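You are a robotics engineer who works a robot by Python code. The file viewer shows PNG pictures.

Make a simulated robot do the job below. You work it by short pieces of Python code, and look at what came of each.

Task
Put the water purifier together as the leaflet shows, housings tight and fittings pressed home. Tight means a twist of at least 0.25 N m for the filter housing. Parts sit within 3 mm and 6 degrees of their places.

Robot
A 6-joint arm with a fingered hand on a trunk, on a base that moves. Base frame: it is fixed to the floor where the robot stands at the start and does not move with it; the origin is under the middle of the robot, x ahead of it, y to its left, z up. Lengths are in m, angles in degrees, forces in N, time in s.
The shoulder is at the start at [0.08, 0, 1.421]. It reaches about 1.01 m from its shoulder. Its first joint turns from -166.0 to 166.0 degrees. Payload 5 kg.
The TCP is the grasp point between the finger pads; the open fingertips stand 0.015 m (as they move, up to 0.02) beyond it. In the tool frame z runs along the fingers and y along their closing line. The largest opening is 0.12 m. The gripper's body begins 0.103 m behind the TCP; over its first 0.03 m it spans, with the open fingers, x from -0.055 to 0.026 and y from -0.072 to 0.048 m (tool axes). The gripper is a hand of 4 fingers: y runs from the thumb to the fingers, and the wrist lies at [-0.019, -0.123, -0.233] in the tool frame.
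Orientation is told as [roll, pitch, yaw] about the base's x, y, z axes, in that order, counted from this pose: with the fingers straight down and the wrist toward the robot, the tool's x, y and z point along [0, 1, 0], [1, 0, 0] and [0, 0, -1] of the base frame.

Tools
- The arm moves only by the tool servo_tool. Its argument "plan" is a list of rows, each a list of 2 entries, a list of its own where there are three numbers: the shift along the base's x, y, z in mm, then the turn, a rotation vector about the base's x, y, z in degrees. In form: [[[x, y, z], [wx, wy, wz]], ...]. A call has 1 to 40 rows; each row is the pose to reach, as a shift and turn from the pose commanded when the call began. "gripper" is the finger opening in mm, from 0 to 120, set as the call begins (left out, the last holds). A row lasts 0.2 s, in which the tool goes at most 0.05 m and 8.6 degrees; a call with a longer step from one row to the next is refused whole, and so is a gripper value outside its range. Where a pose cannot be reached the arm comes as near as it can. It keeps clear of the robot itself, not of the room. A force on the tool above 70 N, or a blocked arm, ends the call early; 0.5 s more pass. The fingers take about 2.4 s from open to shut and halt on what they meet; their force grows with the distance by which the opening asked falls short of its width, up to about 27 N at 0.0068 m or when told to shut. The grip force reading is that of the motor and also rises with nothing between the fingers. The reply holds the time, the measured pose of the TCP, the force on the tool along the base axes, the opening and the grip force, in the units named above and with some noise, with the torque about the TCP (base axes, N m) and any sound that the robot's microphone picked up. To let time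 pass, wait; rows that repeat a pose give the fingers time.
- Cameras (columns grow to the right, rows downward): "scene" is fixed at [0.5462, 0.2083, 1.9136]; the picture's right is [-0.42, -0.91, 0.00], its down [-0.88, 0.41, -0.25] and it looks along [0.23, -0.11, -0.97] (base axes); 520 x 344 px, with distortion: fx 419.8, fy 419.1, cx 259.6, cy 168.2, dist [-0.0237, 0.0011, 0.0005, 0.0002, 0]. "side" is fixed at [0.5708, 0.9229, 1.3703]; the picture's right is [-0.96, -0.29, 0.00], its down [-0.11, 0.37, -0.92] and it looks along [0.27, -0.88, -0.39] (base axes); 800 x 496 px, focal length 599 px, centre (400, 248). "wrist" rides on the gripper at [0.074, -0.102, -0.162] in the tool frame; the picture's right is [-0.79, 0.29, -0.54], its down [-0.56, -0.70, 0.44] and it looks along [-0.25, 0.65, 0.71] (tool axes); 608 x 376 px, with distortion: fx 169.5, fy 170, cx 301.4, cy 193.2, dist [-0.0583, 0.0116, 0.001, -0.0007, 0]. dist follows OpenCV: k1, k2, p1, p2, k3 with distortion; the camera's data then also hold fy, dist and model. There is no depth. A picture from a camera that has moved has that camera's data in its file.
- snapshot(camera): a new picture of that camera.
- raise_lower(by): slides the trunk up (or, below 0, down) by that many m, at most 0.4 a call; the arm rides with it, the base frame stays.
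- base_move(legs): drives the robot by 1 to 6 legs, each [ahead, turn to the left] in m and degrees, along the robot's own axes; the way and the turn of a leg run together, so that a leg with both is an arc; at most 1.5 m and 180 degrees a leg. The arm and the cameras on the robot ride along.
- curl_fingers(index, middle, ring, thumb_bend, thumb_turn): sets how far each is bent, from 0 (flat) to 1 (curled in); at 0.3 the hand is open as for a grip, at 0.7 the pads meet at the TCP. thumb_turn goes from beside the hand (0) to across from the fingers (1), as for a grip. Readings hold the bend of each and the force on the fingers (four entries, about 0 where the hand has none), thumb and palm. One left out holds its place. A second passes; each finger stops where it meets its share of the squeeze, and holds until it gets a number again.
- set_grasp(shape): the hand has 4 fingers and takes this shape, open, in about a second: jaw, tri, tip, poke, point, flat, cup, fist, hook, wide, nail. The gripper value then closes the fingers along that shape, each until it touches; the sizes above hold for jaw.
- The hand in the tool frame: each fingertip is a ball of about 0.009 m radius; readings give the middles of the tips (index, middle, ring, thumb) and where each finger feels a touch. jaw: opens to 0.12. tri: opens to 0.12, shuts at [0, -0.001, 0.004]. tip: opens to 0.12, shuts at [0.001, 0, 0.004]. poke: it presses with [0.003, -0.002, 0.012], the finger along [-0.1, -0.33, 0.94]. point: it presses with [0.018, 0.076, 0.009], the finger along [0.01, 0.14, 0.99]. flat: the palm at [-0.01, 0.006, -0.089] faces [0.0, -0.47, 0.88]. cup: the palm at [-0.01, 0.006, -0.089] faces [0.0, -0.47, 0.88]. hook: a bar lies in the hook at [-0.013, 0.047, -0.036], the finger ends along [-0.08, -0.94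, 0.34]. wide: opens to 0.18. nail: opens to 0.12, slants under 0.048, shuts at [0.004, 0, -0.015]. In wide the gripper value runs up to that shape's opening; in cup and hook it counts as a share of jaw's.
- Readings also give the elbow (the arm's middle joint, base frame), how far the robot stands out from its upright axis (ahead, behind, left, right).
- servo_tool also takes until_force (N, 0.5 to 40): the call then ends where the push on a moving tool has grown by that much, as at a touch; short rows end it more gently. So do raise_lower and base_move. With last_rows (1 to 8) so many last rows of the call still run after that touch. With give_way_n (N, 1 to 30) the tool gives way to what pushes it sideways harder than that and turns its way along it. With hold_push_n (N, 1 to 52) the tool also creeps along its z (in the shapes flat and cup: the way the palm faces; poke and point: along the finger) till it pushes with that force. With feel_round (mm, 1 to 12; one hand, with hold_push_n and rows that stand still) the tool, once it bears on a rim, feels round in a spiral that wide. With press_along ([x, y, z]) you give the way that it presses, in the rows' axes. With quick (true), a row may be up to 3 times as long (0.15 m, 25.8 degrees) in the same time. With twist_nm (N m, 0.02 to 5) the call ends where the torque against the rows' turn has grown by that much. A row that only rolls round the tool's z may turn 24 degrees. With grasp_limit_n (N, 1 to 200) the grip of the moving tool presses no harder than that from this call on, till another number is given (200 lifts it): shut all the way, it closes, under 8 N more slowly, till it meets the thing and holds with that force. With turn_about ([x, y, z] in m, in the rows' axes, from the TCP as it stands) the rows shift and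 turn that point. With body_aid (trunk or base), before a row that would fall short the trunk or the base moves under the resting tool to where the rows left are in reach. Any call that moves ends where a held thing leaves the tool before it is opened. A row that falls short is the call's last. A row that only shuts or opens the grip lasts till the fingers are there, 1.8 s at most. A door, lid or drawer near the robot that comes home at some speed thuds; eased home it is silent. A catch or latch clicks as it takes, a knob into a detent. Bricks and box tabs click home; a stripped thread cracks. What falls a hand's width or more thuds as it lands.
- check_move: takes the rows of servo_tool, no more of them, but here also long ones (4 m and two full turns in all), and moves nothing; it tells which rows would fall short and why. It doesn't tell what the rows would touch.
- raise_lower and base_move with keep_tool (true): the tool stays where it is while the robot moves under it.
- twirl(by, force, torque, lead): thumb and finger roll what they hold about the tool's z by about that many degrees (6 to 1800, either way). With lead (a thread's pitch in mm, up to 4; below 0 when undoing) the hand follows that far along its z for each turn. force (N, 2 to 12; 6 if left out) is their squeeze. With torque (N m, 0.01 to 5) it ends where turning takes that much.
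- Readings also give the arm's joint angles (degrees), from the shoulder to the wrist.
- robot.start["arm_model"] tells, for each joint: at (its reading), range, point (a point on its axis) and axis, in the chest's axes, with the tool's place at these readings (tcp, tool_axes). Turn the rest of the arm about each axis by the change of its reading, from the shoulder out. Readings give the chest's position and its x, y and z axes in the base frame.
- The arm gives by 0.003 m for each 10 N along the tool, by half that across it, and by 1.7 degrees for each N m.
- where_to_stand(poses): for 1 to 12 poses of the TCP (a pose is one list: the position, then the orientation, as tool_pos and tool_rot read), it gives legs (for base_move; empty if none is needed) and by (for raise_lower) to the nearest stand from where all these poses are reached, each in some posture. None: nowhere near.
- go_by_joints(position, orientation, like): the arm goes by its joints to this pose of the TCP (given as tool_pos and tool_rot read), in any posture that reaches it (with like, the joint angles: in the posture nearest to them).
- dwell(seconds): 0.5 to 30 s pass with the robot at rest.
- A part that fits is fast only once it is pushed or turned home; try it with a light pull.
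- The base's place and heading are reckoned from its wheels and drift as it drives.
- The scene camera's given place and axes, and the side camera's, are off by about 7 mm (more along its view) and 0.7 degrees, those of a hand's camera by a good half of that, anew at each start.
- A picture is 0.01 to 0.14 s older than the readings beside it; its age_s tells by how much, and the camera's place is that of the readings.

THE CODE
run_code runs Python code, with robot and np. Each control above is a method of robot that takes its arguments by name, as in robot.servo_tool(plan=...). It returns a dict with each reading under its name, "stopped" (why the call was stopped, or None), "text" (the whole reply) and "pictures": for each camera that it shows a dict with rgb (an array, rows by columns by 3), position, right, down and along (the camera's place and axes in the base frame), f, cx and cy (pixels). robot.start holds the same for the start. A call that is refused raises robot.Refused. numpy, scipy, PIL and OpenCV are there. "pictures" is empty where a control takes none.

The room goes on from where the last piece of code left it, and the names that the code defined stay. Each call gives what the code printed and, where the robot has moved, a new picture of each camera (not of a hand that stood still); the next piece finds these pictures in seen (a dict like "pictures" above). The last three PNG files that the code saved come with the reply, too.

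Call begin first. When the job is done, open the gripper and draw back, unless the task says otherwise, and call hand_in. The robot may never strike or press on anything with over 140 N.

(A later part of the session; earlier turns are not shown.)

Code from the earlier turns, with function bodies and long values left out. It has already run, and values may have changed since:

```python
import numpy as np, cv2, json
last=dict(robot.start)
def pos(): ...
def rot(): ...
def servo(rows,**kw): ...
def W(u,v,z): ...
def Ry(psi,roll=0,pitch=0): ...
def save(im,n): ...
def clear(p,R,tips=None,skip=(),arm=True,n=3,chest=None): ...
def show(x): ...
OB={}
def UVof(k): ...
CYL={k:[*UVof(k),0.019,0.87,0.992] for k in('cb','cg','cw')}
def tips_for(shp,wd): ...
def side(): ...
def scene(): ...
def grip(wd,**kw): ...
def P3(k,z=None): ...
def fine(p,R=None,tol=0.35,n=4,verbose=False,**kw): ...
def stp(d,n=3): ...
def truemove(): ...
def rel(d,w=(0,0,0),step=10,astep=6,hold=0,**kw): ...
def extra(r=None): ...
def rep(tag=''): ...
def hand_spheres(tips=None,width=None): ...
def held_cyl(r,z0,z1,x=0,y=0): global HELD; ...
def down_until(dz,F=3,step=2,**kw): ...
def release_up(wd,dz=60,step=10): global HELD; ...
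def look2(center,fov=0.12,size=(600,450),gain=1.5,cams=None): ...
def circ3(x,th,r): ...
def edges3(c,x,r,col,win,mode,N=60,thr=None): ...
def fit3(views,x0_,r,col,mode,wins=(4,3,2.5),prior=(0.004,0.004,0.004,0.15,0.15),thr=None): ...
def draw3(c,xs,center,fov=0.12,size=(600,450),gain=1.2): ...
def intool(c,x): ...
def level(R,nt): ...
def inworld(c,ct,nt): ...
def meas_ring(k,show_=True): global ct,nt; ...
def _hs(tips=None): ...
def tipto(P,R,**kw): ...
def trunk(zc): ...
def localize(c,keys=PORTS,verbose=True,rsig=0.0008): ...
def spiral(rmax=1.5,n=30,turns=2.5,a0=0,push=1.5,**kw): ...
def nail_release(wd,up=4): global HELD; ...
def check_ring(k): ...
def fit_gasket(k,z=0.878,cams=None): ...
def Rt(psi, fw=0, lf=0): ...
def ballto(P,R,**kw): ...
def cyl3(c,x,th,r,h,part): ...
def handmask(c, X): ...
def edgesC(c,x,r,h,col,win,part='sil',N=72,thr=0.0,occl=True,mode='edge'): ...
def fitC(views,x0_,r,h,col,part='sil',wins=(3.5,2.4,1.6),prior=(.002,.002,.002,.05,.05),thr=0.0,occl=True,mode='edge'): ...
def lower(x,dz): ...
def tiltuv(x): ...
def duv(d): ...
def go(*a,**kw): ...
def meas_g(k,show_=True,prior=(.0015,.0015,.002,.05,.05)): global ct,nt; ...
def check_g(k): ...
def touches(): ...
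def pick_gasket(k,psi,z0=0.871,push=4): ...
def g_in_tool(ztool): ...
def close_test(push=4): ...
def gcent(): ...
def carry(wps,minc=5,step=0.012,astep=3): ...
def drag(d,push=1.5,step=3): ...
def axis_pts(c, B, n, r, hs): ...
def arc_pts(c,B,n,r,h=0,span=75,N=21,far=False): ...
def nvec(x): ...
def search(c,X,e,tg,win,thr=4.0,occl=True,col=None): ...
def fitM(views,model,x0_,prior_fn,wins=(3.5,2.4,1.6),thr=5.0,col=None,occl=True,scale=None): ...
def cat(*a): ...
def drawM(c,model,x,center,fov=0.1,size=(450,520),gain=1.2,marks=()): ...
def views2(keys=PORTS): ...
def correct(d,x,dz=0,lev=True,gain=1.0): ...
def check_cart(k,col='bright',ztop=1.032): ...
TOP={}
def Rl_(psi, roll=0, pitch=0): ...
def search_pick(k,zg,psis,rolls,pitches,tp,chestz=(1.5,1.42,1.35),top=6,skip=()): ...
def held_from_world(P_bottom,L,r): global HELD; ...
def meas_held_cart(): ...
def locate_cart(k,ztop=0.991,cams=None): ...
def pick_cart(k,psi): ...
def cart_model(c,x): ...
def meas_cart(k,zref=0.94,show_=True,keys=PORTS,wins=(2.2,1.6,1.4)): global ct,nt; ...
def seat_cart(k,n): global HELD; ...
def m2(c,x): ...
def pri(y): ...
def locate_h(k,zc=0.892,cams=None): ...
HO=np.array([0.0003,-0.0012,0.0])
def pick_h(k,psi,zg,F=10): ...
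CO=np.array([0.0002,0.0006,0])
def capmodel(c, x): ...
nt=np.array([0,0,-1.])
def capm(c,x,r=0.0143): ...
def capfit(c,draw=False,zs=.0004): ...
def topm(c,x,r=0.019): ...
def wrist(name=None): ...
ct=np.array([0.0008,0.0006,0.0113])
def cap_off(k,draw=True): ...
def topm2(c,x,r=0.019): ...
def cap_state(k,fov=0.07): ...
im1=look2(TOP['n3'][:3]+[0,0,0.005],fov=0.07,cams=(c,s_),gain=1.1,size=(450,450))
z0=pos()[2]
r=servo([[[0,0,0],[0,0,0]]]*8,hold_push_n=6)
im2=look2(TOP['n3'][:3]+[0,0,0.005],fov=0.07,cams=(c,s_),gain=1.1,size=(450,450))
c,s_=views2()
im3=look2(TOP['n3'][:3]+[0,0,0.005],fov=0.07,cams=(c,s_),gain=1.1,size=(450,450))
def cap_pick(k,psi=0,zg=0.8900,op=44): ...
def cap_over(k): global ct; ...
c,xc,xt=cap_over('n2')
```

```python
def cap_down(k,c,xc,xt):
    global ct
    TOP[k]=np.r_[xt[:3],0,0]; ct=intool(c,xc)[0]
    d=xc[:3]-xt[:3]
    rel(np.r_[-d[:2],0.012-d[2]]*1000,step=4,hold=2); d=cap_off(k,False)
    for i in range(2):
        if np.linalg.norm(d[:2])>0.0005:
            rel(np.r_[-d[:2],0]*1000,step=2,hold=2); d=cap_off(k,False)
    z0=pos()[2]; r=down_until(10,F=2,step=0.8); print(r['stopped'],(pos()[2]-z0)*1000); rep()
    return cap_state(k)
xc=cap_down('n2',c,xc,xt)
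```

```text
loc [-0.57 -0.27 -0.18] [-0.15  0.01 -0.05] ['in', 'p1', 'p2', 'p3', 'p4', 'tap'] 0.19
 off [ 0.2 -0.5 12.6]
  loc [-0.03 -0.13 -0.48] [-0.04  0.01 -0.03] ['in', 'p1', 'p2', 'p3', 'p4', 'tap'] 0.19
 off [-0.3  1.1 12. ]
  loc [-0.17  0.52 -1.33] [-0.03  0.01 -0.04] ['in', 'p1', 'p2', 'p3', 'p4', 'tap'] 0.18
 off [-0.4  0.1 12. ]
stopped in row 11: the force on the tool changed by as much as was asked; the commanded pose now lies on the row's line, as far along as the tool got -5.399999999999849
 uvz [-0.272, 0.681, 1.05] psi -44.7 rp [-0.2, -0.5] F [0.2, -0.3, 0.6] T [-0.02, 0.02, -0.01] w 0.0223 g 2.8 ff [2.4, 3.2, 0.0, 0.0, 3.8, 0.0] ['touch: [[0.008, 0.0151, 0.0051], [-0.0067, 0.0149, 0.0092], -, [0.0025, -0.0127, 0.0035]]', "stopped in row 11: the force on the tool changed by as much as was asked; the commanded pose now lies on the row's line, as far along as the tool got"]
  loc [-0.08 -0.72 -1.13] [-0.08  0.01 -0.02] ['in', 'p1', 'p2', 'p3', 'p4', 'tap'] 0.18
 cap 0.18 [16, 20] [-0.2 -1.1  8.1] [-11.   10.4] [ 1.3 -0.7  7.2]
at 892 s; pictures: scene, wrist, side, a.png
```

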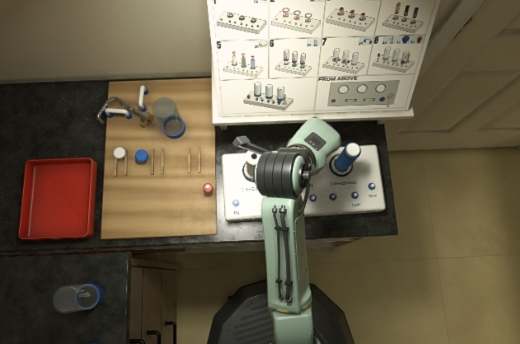

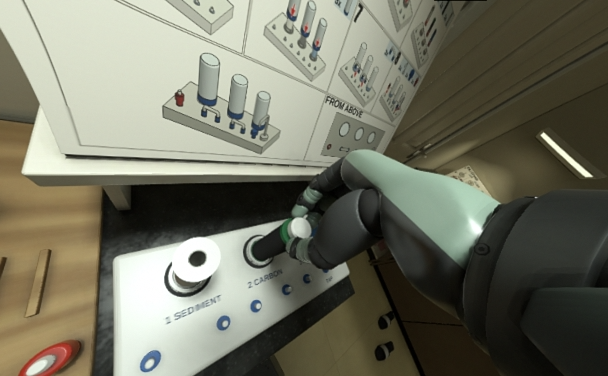

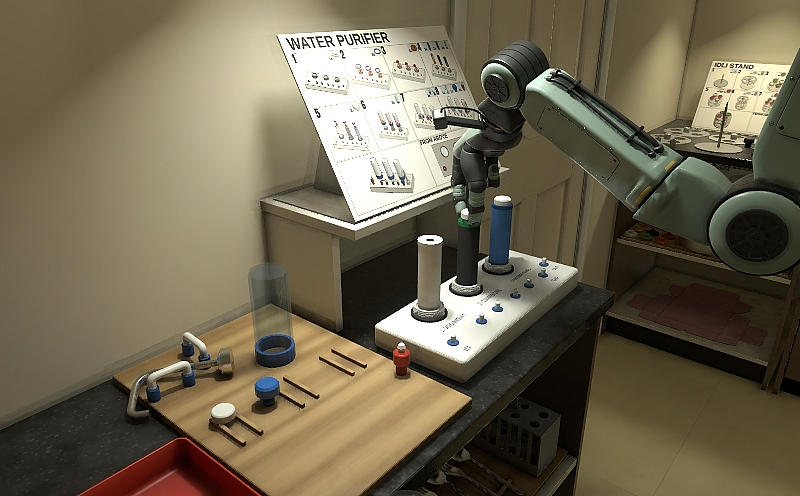

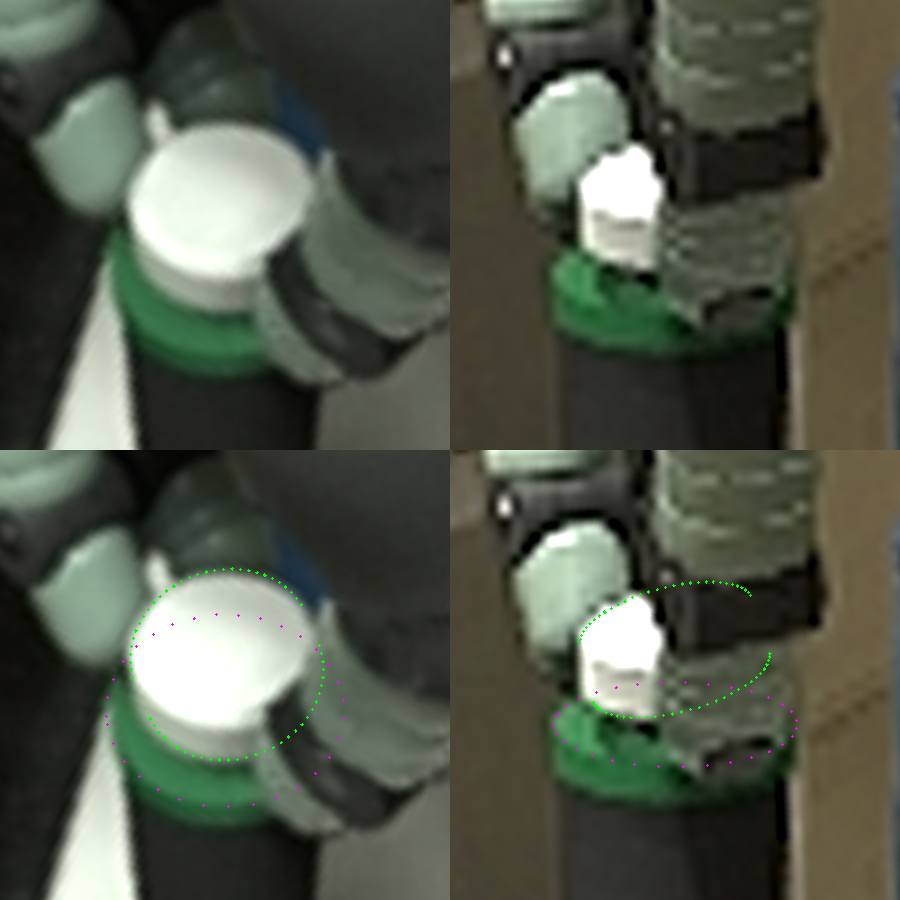

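```python
grip(26.5); rep(); HELD=[]
c,s_=views2(); im1=look2(TOP['n2'][:3]+[0,0,0.005],fov=0.07,cams=(c,s_),gain=1.1,size=(450,450))
save(im1,'a.png')
```

```text
uvz [-0.273, 0.681, 1.05] psi -44.7 rp [-0.2, -0.4] F [0.16, 0.08, 0.75] T [-0.04, 0.01, -0.03] w 0.0243 g 0.1 ff [0.1, 1.0, 0.1, 0.1, 0.0, 0.1] ['touch: [-, [-0.0074, 0.0168, 0.0131], -, -]']
  loc [-0.2  -0.78 -1.29] [-0.03  0.01 -0.02] ['in', 'p1', 'p2', 'p3', 'p4', 'tap'] 0.19
at 893 s; pictures: scene, wrist, side, a.png
```

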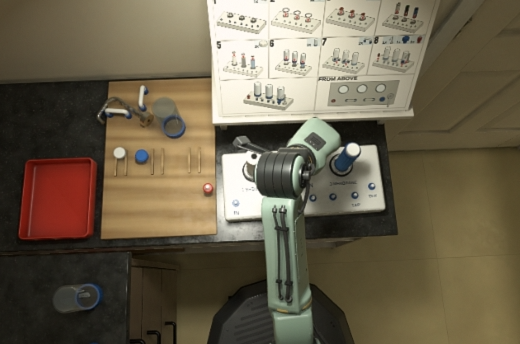

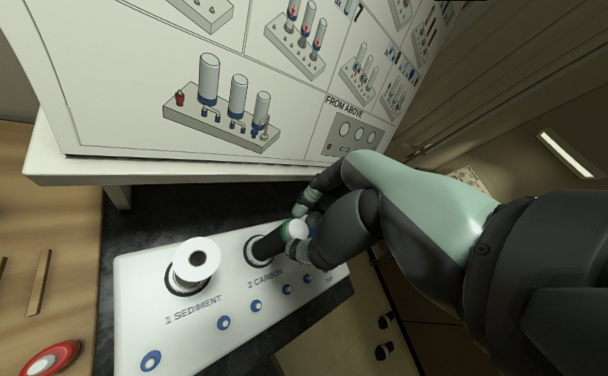

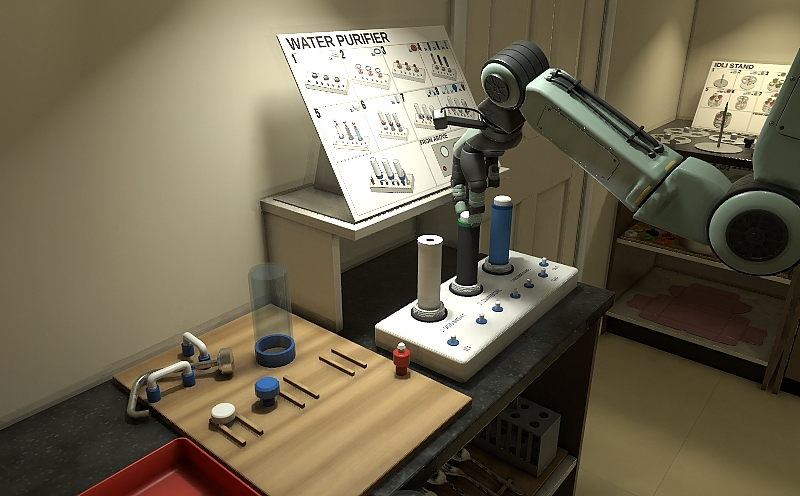

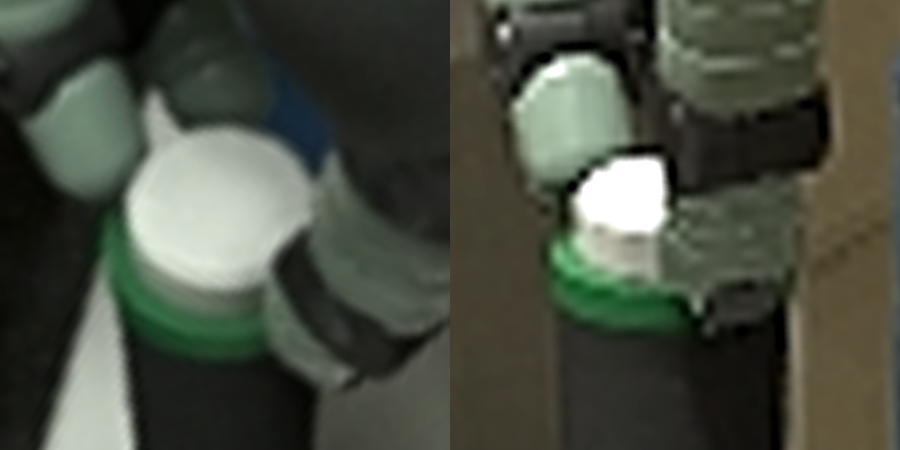

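```python
def cap_press(k,key):
    rel([0,0,2],step=1); grip(36); rel([0,0,20],step=6,hold=1); CYL[key][4]=1.044
    grip(0,grasp_limit_n=4)
    r=down_until(18,F=3,step=1); rep()
    r=servo([[[0,0,0],[0,0,0]]]*6,hold_push_n=5); rep()
    rel([0,0,28],step=6,hold=1)
    c,s_=views2(); save(look2(TOP[k][:3]+[0,0,0.005],fov=0.07,cams=(c,s_),gain=1.1,size=(450,450)),'b.png')
cap_press('n2','cg')
go(W(-0.31,0.61,1.11),Ry(-45),step=0.02)
go(W(-0.58,0.62,1.10),Ry(-10),step=0.03,gripper=44)
OB['k1'][:2]=W(-0.726,0.7593,0)[:2]
for psi in (-50,-30,-15,0,15,30):
    R=Ry(psi); p=P3('k1',0.890)-R@CO
    print(psi,clear(p,R,tips=tips_for('tri',42),skip=('k1','board'),n=4))
```

```text
uvz [-0.272, 0.68, 1.059] psi -44.7 rp [-0.2, -0.4] F [-0.3, -0.7, 0.2] T [0.02, 0.0, -0.02] w 0.0001 g 4.3 ff [0.0, 0.0, 0.0, 0.0, 0.1, 0.0] ["stopped in row 14: the force on the tool changed by as much as was asked; the commanded pose now lies on the row's line, as far along as the tool got"]
 uvz [-0.272, 0.68, 1.059] psi -44.6 rp [0.0, -0.5] F [-0.15, 0.43, 4.26] T [0.07, 0.0, 0.02] w 0.0001 g 4.2 ff [0.0, 0.0, 0.1, 0.0, 8.1, 0.0] ['touch: [-, -, -, [0.0032, -0.0072, 0.0113]]']
  loc [-0.46 -0.3  -0.59] [-0.03  0.01  0.01] ['in', 'p1', 'p2', 'p3', 'p4', 'tap'] 0.19
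go [-0.31   0.609  1.109] psi -45.2 err [-1.2  0.8 -1.1] clr (29, 'cg') stop None
go [-0.581  0.619  1.1  ] psi -10.1 err [-0.7  1.1 -0.2] clr (72, 'cw') stop None
-50 ([(7, 'raila'), (8, 'railb'), (14, 'counter'), (14, 'knob')], ([-32.0, 51.0, 0.0, 12.0, -39.0, -64.0, 112.0], 0.148))
-30 ([(4, 'raila'), (9, 'railb'), (14, 'counter'), (22, 'knob')], ([-32.0, 50.0, 0.0, 12.0, -43.0, -59.0, 97.0], 0.001))
-15 ([(4, 'raila'), (12, 'railb'), (14, 'counter'), (25, 'knob')], ([-30.0, 36.0, 0.0, 40.0, -36.0, -60.0, 72.0], 0.0))
0 ([(7, 'raila'), (8, 'railb'), (14, 'counter'), (28, 'knob')], ([-28.0, 31.0, 0.0, 49.0, -29.0, -54.0, 52.0], 0.0))
15 ([(4, 'railb'), (13, 'raila'), (14, 'counter'), (28, 'knob')], ([-25.0, 28.0, 0.0, 54.0, -18.0, -49.0, 31.0], 0.0))
30 ([(4, 'railb'), (11, 'raila'), (14, 'counter'), (18, 'knob')], ([-21.0, 28.0, 0.0, 55.0, -4.0, -46.0, 6.0], 0.0))
at 908 s; pictures: scene, wrist, side, b.png
```

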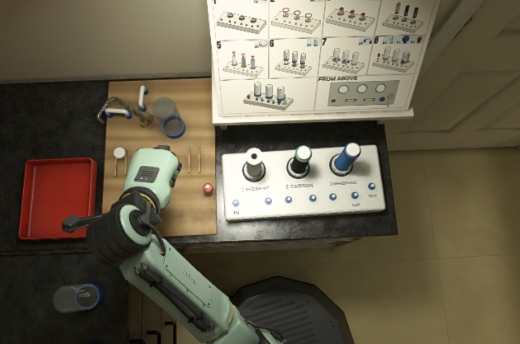

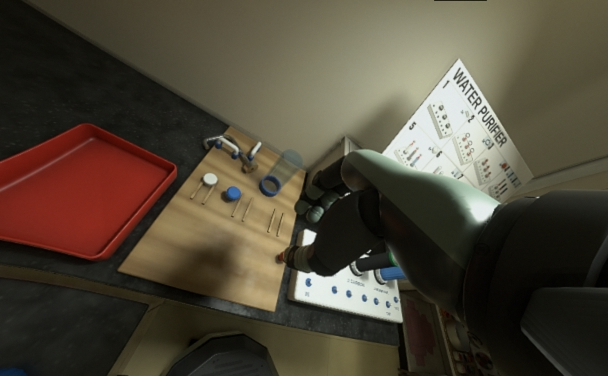

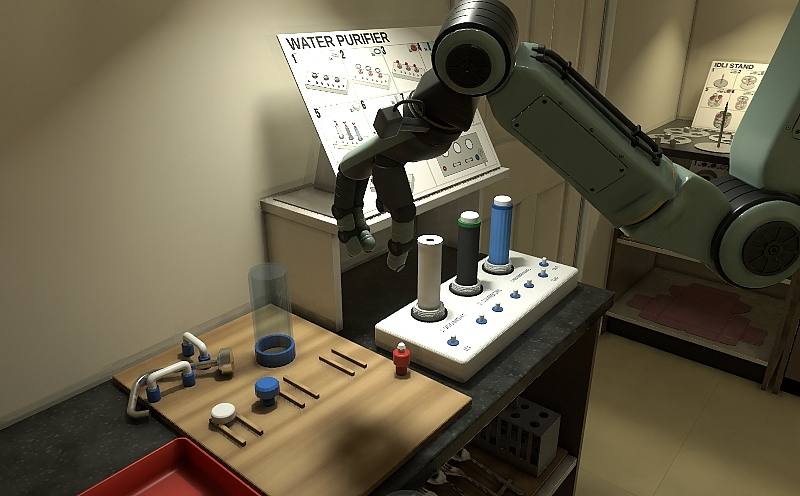

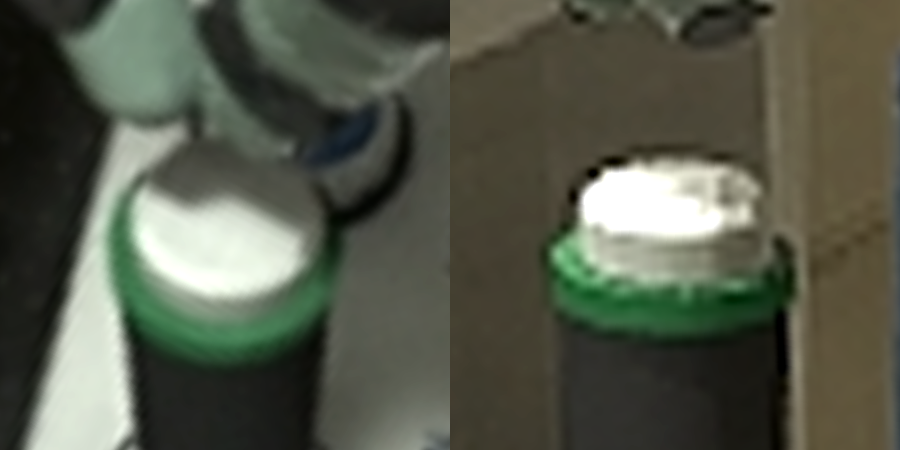

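```python
cap_pick('k1',psi=0,zg=0.8915,op=44)
```

```text
go [-0.723  0.761  0.95 ] psi -0.2 err [ 1.2 -3.   0.3] clr (50, 'h2') stop None
go [-0.726  0.756  0.912] psi 0.3 err [-2.1  1.5 -0.2] clr (26, 'raila') stop None
cap in tool [-0.7  2.4 24.4]
 uvz [-0.726, 0.759, 0.892] psi 0.3 rp [0.3, -0.3] F [0.3, -0.2, 0.8] T [-0.01, -0.02, -0.03] w 0.0419 g 0.0 ff [0.0, 0.0, 0.0, 0.0, 0.0, 0.0] []
 uvz [-0.726, 0.759, 0.891] psi 0.3 rp [0.3, -0.3] F [0.01, -0.13, 0.05] T [0.0, -0.04, 0.0] w 0.0199 g 4.0 ff [3.0, 1.9, 0.1, 0.0, 4.8, 0.0] ['touch: [[0.008, 0.0134, 0.0051], [-0.0076, 0.0139, 0.0049], -, [-0.0004, -0.014, 0.0043]]']
at 916 s; pictures: scene, wrist, side, a.png
```

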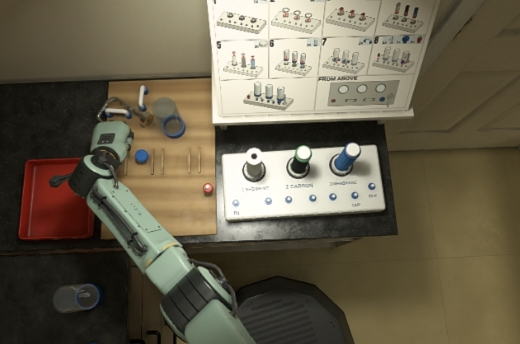

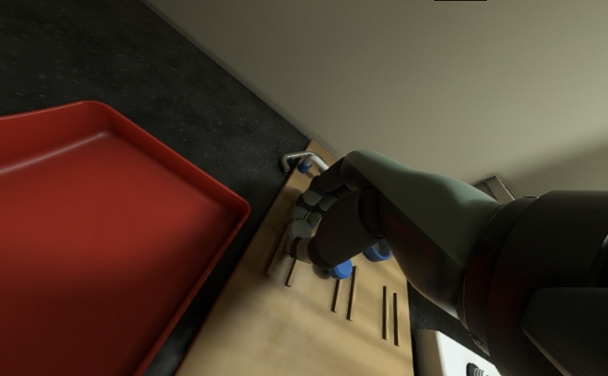

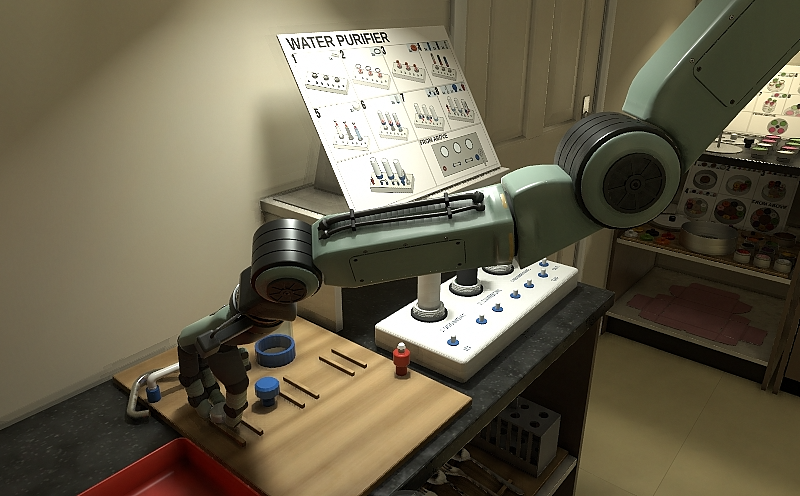

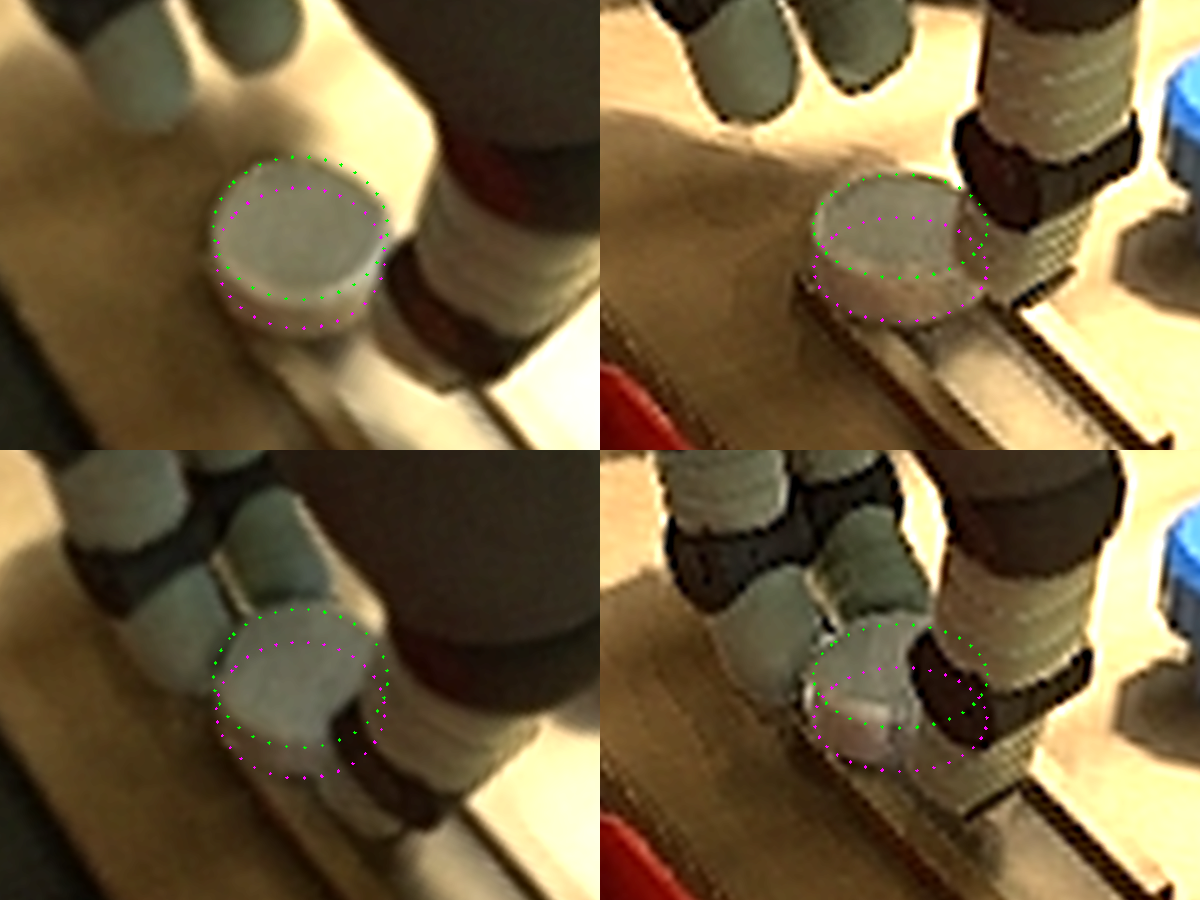

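```python
del CYL['k1']; held_cyl(0.015,0.002,0.02)
rel([0,0,20],step=4); rep()
c,xc,xt=cap_over('n1')
```

```text
uvz [-0.725, 0.76, 0.913] psi 0.3 rp [0.3, -0.3] F [-0.5, 0.0, 0.1] T [0.0, -0.04, -0.03] w 0.0199 g 4.1 ff [3.0, 2.0, 0.0, 0.1, 4.7, 0.1] ['touch: [[0.0079, 0.0124, 0.0047], [-0.0078, 0.0143, 0.0053], -, [-0.0003, -0.0138, 0.0045]]']
[-0.728  0.76   1.089] 0.0199 [3.1, 2.0, 0.0, 0.1, 4.7, 0.0] ['touch: [[0.0091, 0.0134, 0.0048], [-0.0082, 0.0133, 0.0049], -, [-0.0001, -0.0138, 0.004]]']
[-0.559  0.588  1.108] 0.0199 [3.0, 2.1, 0.0, 0.0, 4.7, 0.0] ['touch: [[0.0081, 0.0129, 0.0052], [-0.0074, 0.014, 0.0049], -, [0.0, -0.014, 0.0036]]']
[-0.412  0.622  1.104] 0.02 [3.1, 2.0, 0.0, 0.0, 4.8, 0.0] ['touch: [[0.0076, 0.0127, 0.0052], [-0.0089, 0.0138, 0.0054], -, [0.0, -0.0135, 0.0038]]']
[-0.381  0.684  1.073] 0.02 [3.0, 2.0, 0.0, 0.0, 4.7, 0.1] ['touch: [[0.0083, 0.0126, 0.0055], [-0.0083, 0.0149, 0.0055], -, [-0.0003, -0.0137, 0.0037]]']
  loc [-0.32  0.47  0.53] [-0.    0.01 -0.02] ['in', 'p1', 'p2', 'p3'] 0.21
 cap 0.28 [24, 17] [-8.8  1.2] [-1.   0.3 10.9]
[-382.9  683.4 1033.7    0.7    2.3] 0.15 [57, 74] [-382.1  684.1 1034.1    0.     0. ]
[ 1.9  0.2 29.6]
at 927 s; pictures: scene, wrist, side, a.png
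```

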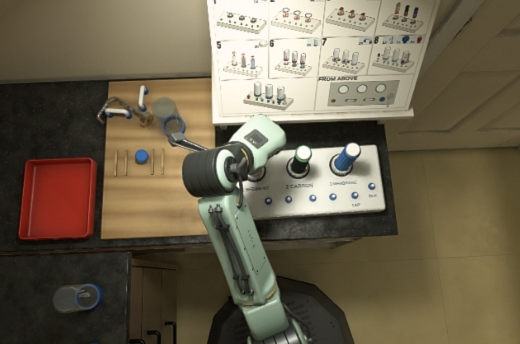

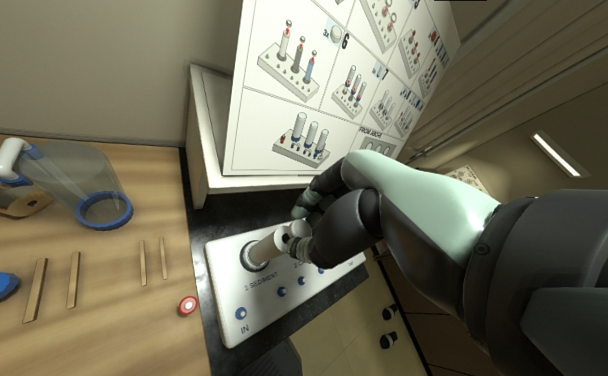

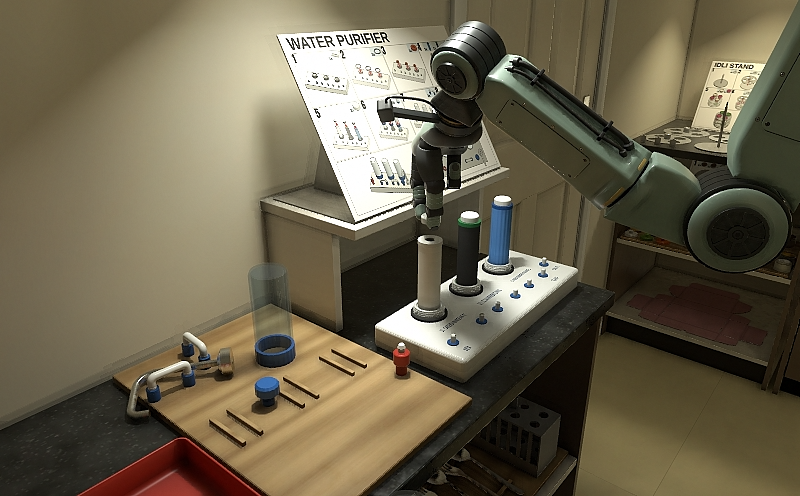

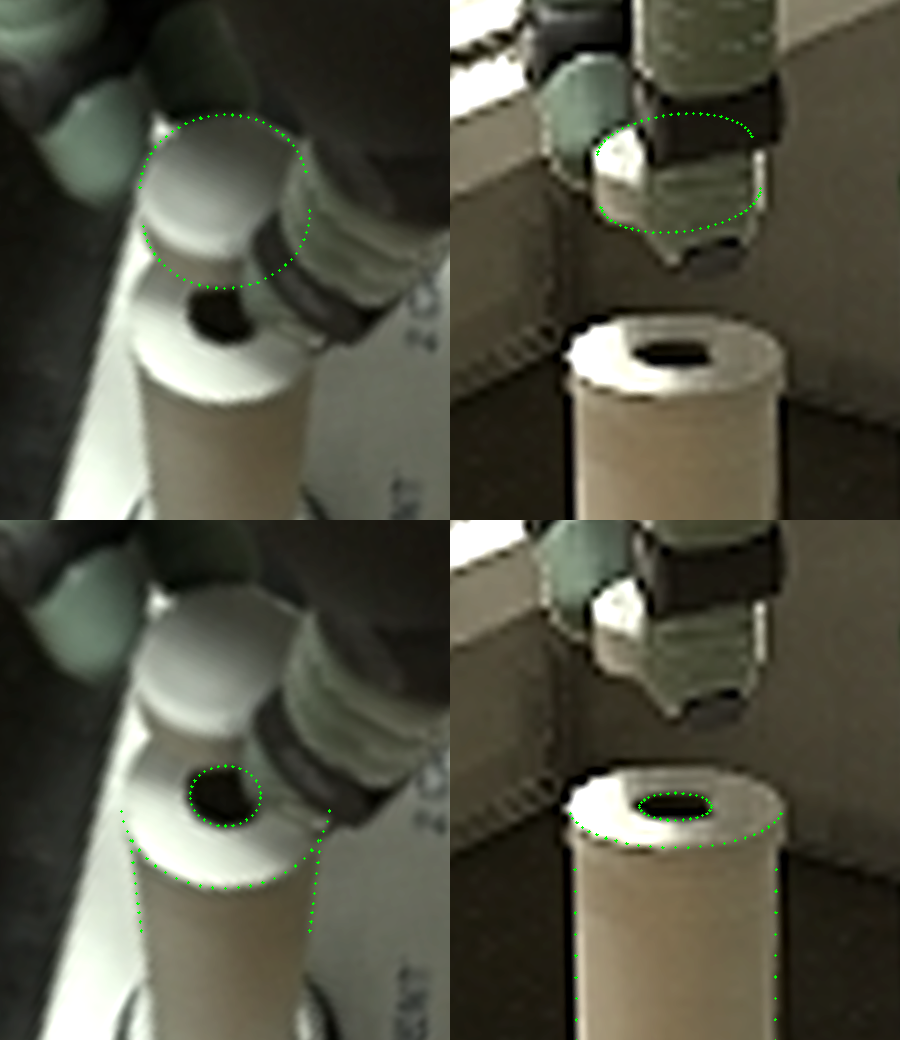

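```python
xc=inworld(c,np.array([-0.0006,0.0004,0.0109]),nt)
xc=cap_down('n1',c,xc,xt)
```

```text
loc [-0.6  -1.07 -0.01] [-0.    0.   -0.21] ['in', 'p1', 'p2', 'p3'] 0.19
 off [ 0.8 -1.3 11.2]
  loc [ 0.14 -0.11 -0.03] [-0.   -0.   -0.05] ['in', 'p1', 'p2', 'p3'] 0.2
 off [-1.2 -0.  10.6]
  loc [-0.78  1.05  0.52] [-0.    0.01 -0.16] ['in', 'p1', 'p2', 'p3'] 0.14
 off [ 1.3 -1.  11. ]
stopped in row 12: the force on the tool changed by as much as was asked; the commanded pose now lies on the row's line, as far along as the tool got -8.000000000000007
 uvz [-0.383, 0.684, 1.048] psi -45.2 rp [-0.1, -0.2] F [-0.1, -0.2, 0.8] T [-0.02, 0.0, 0.01] w 0.0221 g 4.0 ff [2.7, 2.9, 0.1, 0.0, 4.4, 0.0] ['touch: [[0.0072, 0.0124, 0.0054], [-0.0086, 0.015, 0.0089], -, [0.0, -0.0144, 0.0046]]', "stopped in row 12: the force on the tool changed by as much as was asked; the commanded pose now lies on the row's line, as far along as the tool got"]
  loc [-0.82  0.13  0.82] [-0.    0.01 -0.12] ['in', 'p1', 'p2', 'p3'] 0.17
 cap 0.19 [23, 17] [-0.1 -1.   6.5] [19.9  2.3] [-0.2 -0.5  9.2]
at 933 s; pictures: scene, wrist, side, a.png
```

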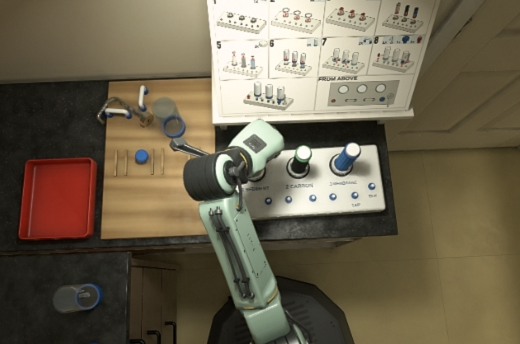

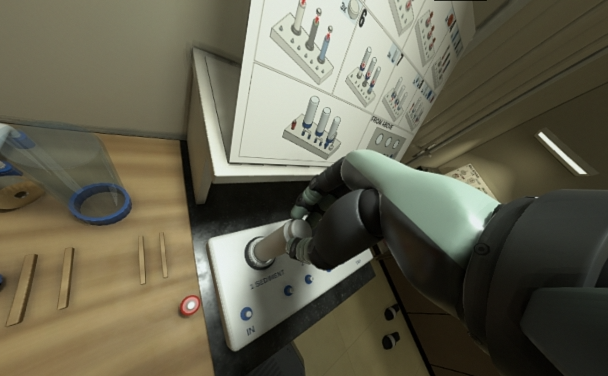

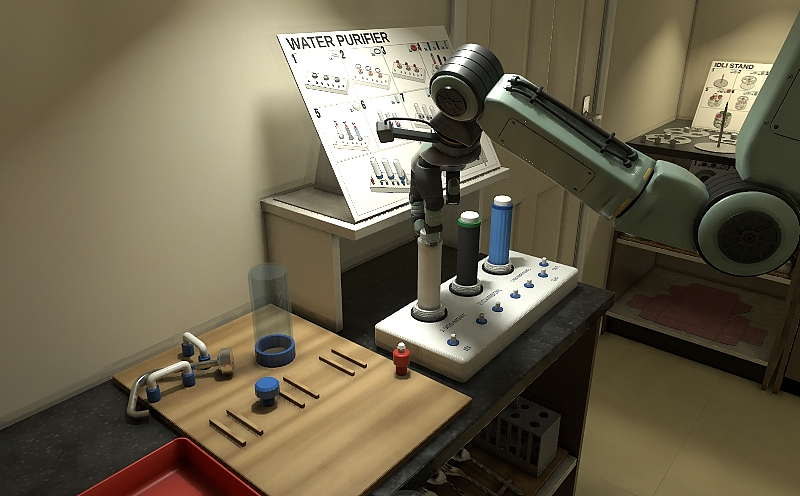

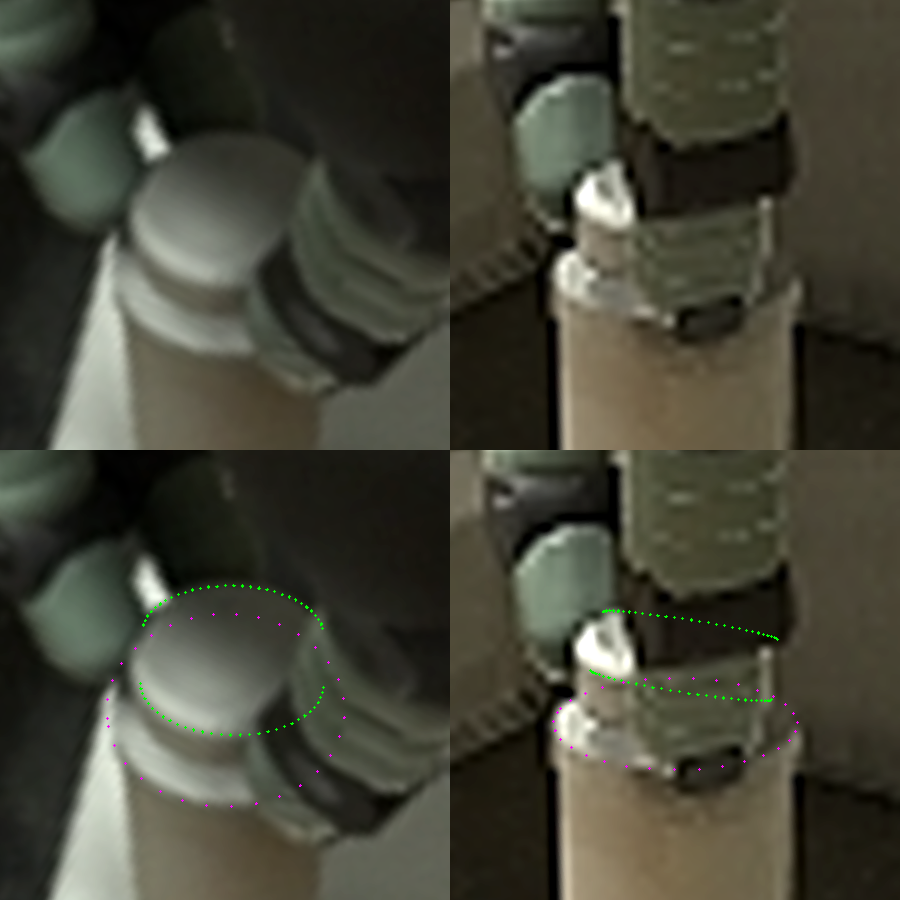

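```python
grip(27); rep(); HELD=[]
c,s_=views2(); save(look2(TOP['n1'][:3]+[0,0,0.005],fov=0.07,cams=(c,s_),gain=1.4,size=(450,450)),'a.png')
cap_press('n1','cw')
```

```text
uvz [-0.383, 0.684, 1.047] psi -45.2 rp [0.0, -0.2] F [-0.41, 0.01, 0.86] T [-0.03, 0.02, -0.03] w 0.0262 g 0.2 ff [0.0, 0.0, 0.0, 0.1, 0.0, 0.1] []
  loc [-0.63  0.23  0.82] [-0.    0.   -0.01] ['in', 'p1', 'p2'] 0.16
 uvz [-0.383, 0.684, 1.061] psi -45.1 rp [0.1, -0.2] F [0.4, 0.5, 1.4] T [-0.01, -0.02, 0.03] w 0.0002 g 3.9 ff [0.0, 0.0, 0.0, 0.0, 0.0, 0.0] ["stopped in row 13: the force on the tool changed by as much as was asked; the commanded pose now lies on the row's line, as far along as the tool got"]
 uvz [-0.384, 0.684, 1.061] psi -45.1 rp [0.3, -0.2] F [-0.16, 0.1, 4.26] T [0.12, 0.0, 0.01] w 0.0002 g 3.5 ff [0.0, 0.0, 0.0, 0.0, 8.1, 0.0] ['touch: [-, -, -, [0.0031, -0.0074, 0.0113]]']
  loc [-0.82  0.43  1.71] [-0.01  0.01 -0.13] ['in', 'p1', 'p2', 'p3', 'p4', 'tap'] 0.14
at 945 s; pictures: scene, wrist, side, a.png, b.png
```

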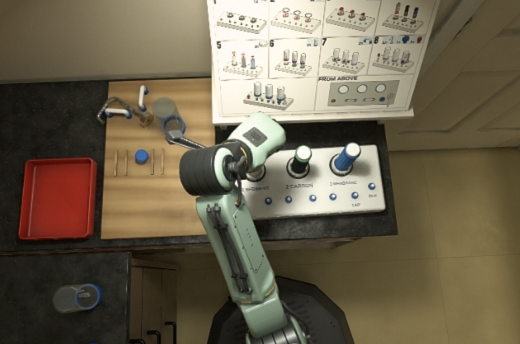

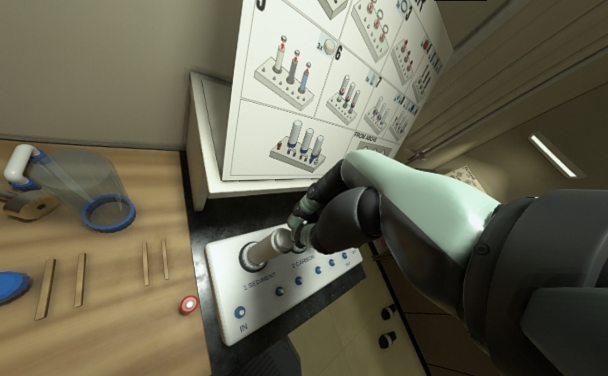

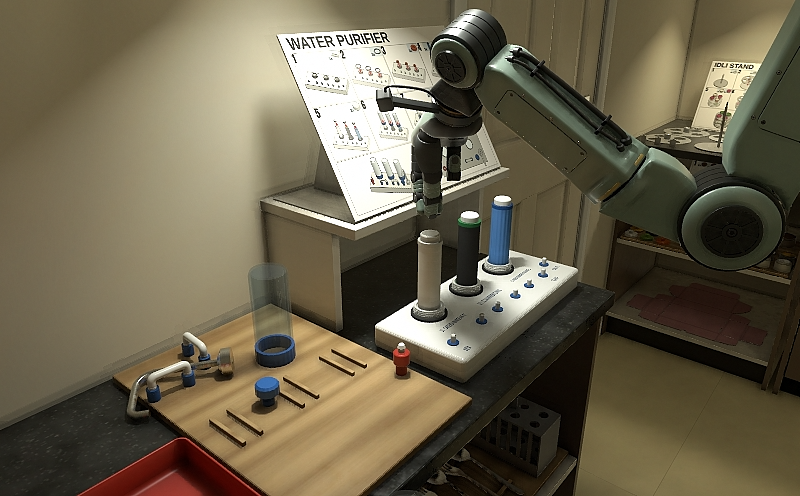

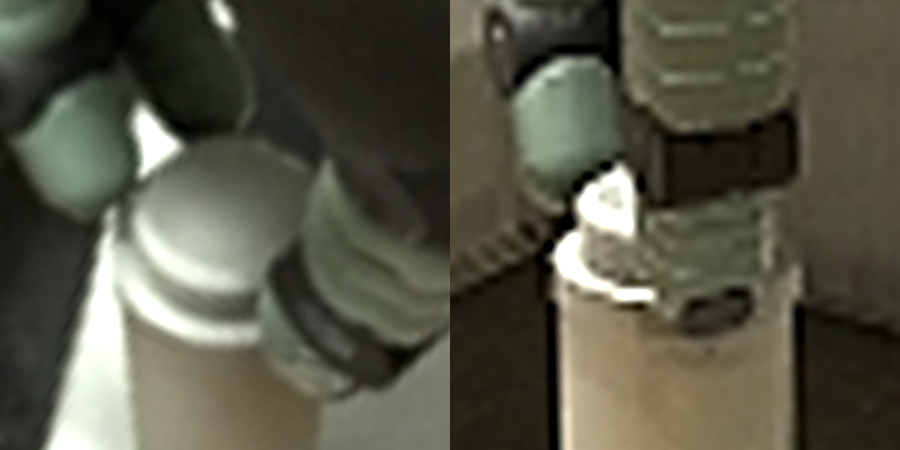

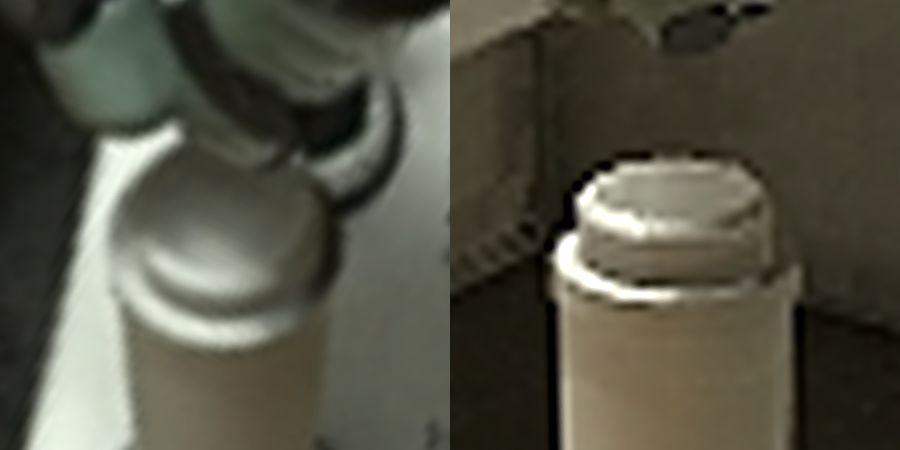

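```python
go(W(-0.45,0.61,1.12),Ry(-35),step=0.02)
go(W(-0.58,0.63,1.12),Ry(0),step=0.02,gripper=80)
CYL0=dict(CYL)
for k in ('n1','n2','n3'): CYL['H'+k]=[*UVof(k),0.030,0.905,1.056]
for k in ('n1','n2','n3'):
    print(k)
    for psi in (40,20,0,-20,-40,-60,-80,-100,-120,-140):
        R=Ry(psi); p=P3(k,1.037)-R@HO
        o,(q,e)=clear(p,R,tips=tips_for('tri',66),skip=('H'+k,'cw','cg','cb'),n=2)
        print('  ',psi,o,q,e)
CYL=CYL0
```

```text
go [-0.449  0.608  1.122] psi -35.0 err [-2.2  0.2  1.5] clr (28, 'cw') stop None
go [-0.582  0.631  1.121] psi 0.1 err [1.4 1.4 0.6] clr (96, 'cw') stop None
n1
   40 [(4, 'shelf'), (15, 'leaf')] [19.0, 6.0, 0.0, 111.0, 26.0, -90.0, -40.0] 0.0
   20 [(-3, 'shelf'), (8, 'leaf')] [15.0, 2.0, 0.0, 116.0, 13.0, -84.0, -19.0] 0.0
   0 [(-2, 'shelf'), (9, 'leaf')] [8.0, 0.0, 0.0, 118.0, -3.0, -82.0, 4.0] 0.0
   -20 [(-2, 'shelf'), (10, 'leaf')] [2.0, 1.0, 0.0, 117.0, -18.0, -86.0, 27.0] 0.0
   -40 [(5, 'shelf'), (17, 'leaf')] [-4.0, 5.0, 0.0, 113.0, -30.0, -95.0, 48.0] 0.0
   -60 [(18, 'Hn2'), (19, 'shelf')] [-7.0, 9.0, 0.0, 107.0, -38.0, -105.0, 66.0] 0.0
   -80 [(12, 'Hn2'), (37, 'shelf')] [-8.0, 15.0, 0.0, 100.0, -41.0, -115.0, 83.0] 0.008
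   -100 [(13, 'Hn2'), (27, 'leaf')] [-8.0, 14.0, 0.0, 100.0, -41.0, -115.0, 99.0] 0.218
   -120 [(5, 'leaf'), (19, 'Hn2')] [-7.0, 12.0, 0.0, 101.0, -37.0, -115.0, 118.0] 0.416
   -140 [(-4, 'leaf'), (20, 'shelf')] [-5.0, 11.0, 0.0, 103.0, -28.0, -115.0, 139.0] 0.581
n2
   40 [(4, 'shelf'), (15, 'leaf')] [34.0, 10.0, 0.0, 107.0, 32.0, -96.0, -52.0] 0.0
   20 [(-3, 'shelf'), (8, 'leaf')] [31.0, 5.0, 0.0, 113.0, 22.0, -87.0, -33.0] 0.0
   0 [(-2, 'shelf'), (9, 'leaf')] [26.0, 2.0, 0.0, 117.0, 8.0, -82.0, -11.0] 0.0
   -20 [(-2, 'shelf'), (9, 'leaf')] [19.0, 1.0, 0.0, 118.0, -8.0, -82.0, 12.0] 0.0
   -40 [(5, 'shelf'), (17, 'leaf')] [13.0, 2.0, 0.0, 116.0, -23.0, -88.0, 35.0] 0.0
   -60 [(17, 'Hn3'), (19, 'shelf')] [8.0, 6.0, 0.0, 111.0, -33.0, -98.0, 54.0] 0.0
   -80 [(12, 'Hn3'), (23, 'Hn1')] [6.0, 12.0, 0.0, 104.0, -39.0, -109.0, 72.0] 0.0
   -100 [(13, 'Hn3'), (22, 'Hn1')] [5.0, 15.0, 0.0, 99.0, -41.0, -115.0, 88.0] 0.079
   -120 [(5, 'leaf'), (19, 'Hn3')] [5.0, 14.0, 0.0, 99.0, -40.0, -115.0, 106.0] 0.287
   -140 [(-4, 'leaf'), (20, 'shelf')] [6.0, 12.0, 0.0, 101.0, -34.0, -115.0, 125.0] 0.476
n3
   40 [(3, 'shelf'), (14, 'leaf')] [46.0, 16.0, 0.0, 97.0, 36.0, -100.0, -63.0] 0.0
   20 [(-3, 'shelf'), (8, 'leaf')] [45.0, 11.0, 0.0, 105.0, 28.0, -91.0, -45.0] 0.0
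   0 [(-2, 'shelf'), (9, 'leaf')] [41.0, 7.0, 0.0, 110.0, 17.0, -84.0, -25.0] 0.0
   -20 [(-2, 'shelf'), (9, 'leaf')] [35.0, 4.0, 0.0, 113.0, 2.0, -81.0, -2.0] 0.0
   -40 [(5, 'shelf'), (16, 'leaf')] [29.0, 5.0, 0.0, 113.0, -14.0, -83.0, 21.0] 0.0
   -60 [(19, 'shelf'), (30, 'leaf')] [24.0, 7.0, 0.0, 110.0, -27.0, -91.0, 42.0] 0.0
   -80 [(22, 'Hn2'), (37, 'shelf')] [20.0, 12.0, 0.0, 104.0, -36.0, -101.0, 61.0] 0.0
   -100 [(22, 'Hn2'), (27, 'leaf')] [19.0, 17.0, 0.0, 96.0, -40.0, -111.0, 79.0] 0.0
   -120 [(5, 'leaf'), (31, 'Hn2')] [18.0, 19.0, 0.0, 92.0, -41.0, -115.0, 96.0] 0.124
   -140 [(-4, 'leaf'), (20, 'shelf')] [19.0, 18.0, 0.0, 93.0, -38.0, -115.0, 113.0] 0.329
at 951 s; pictures: scene, wrist, side
```

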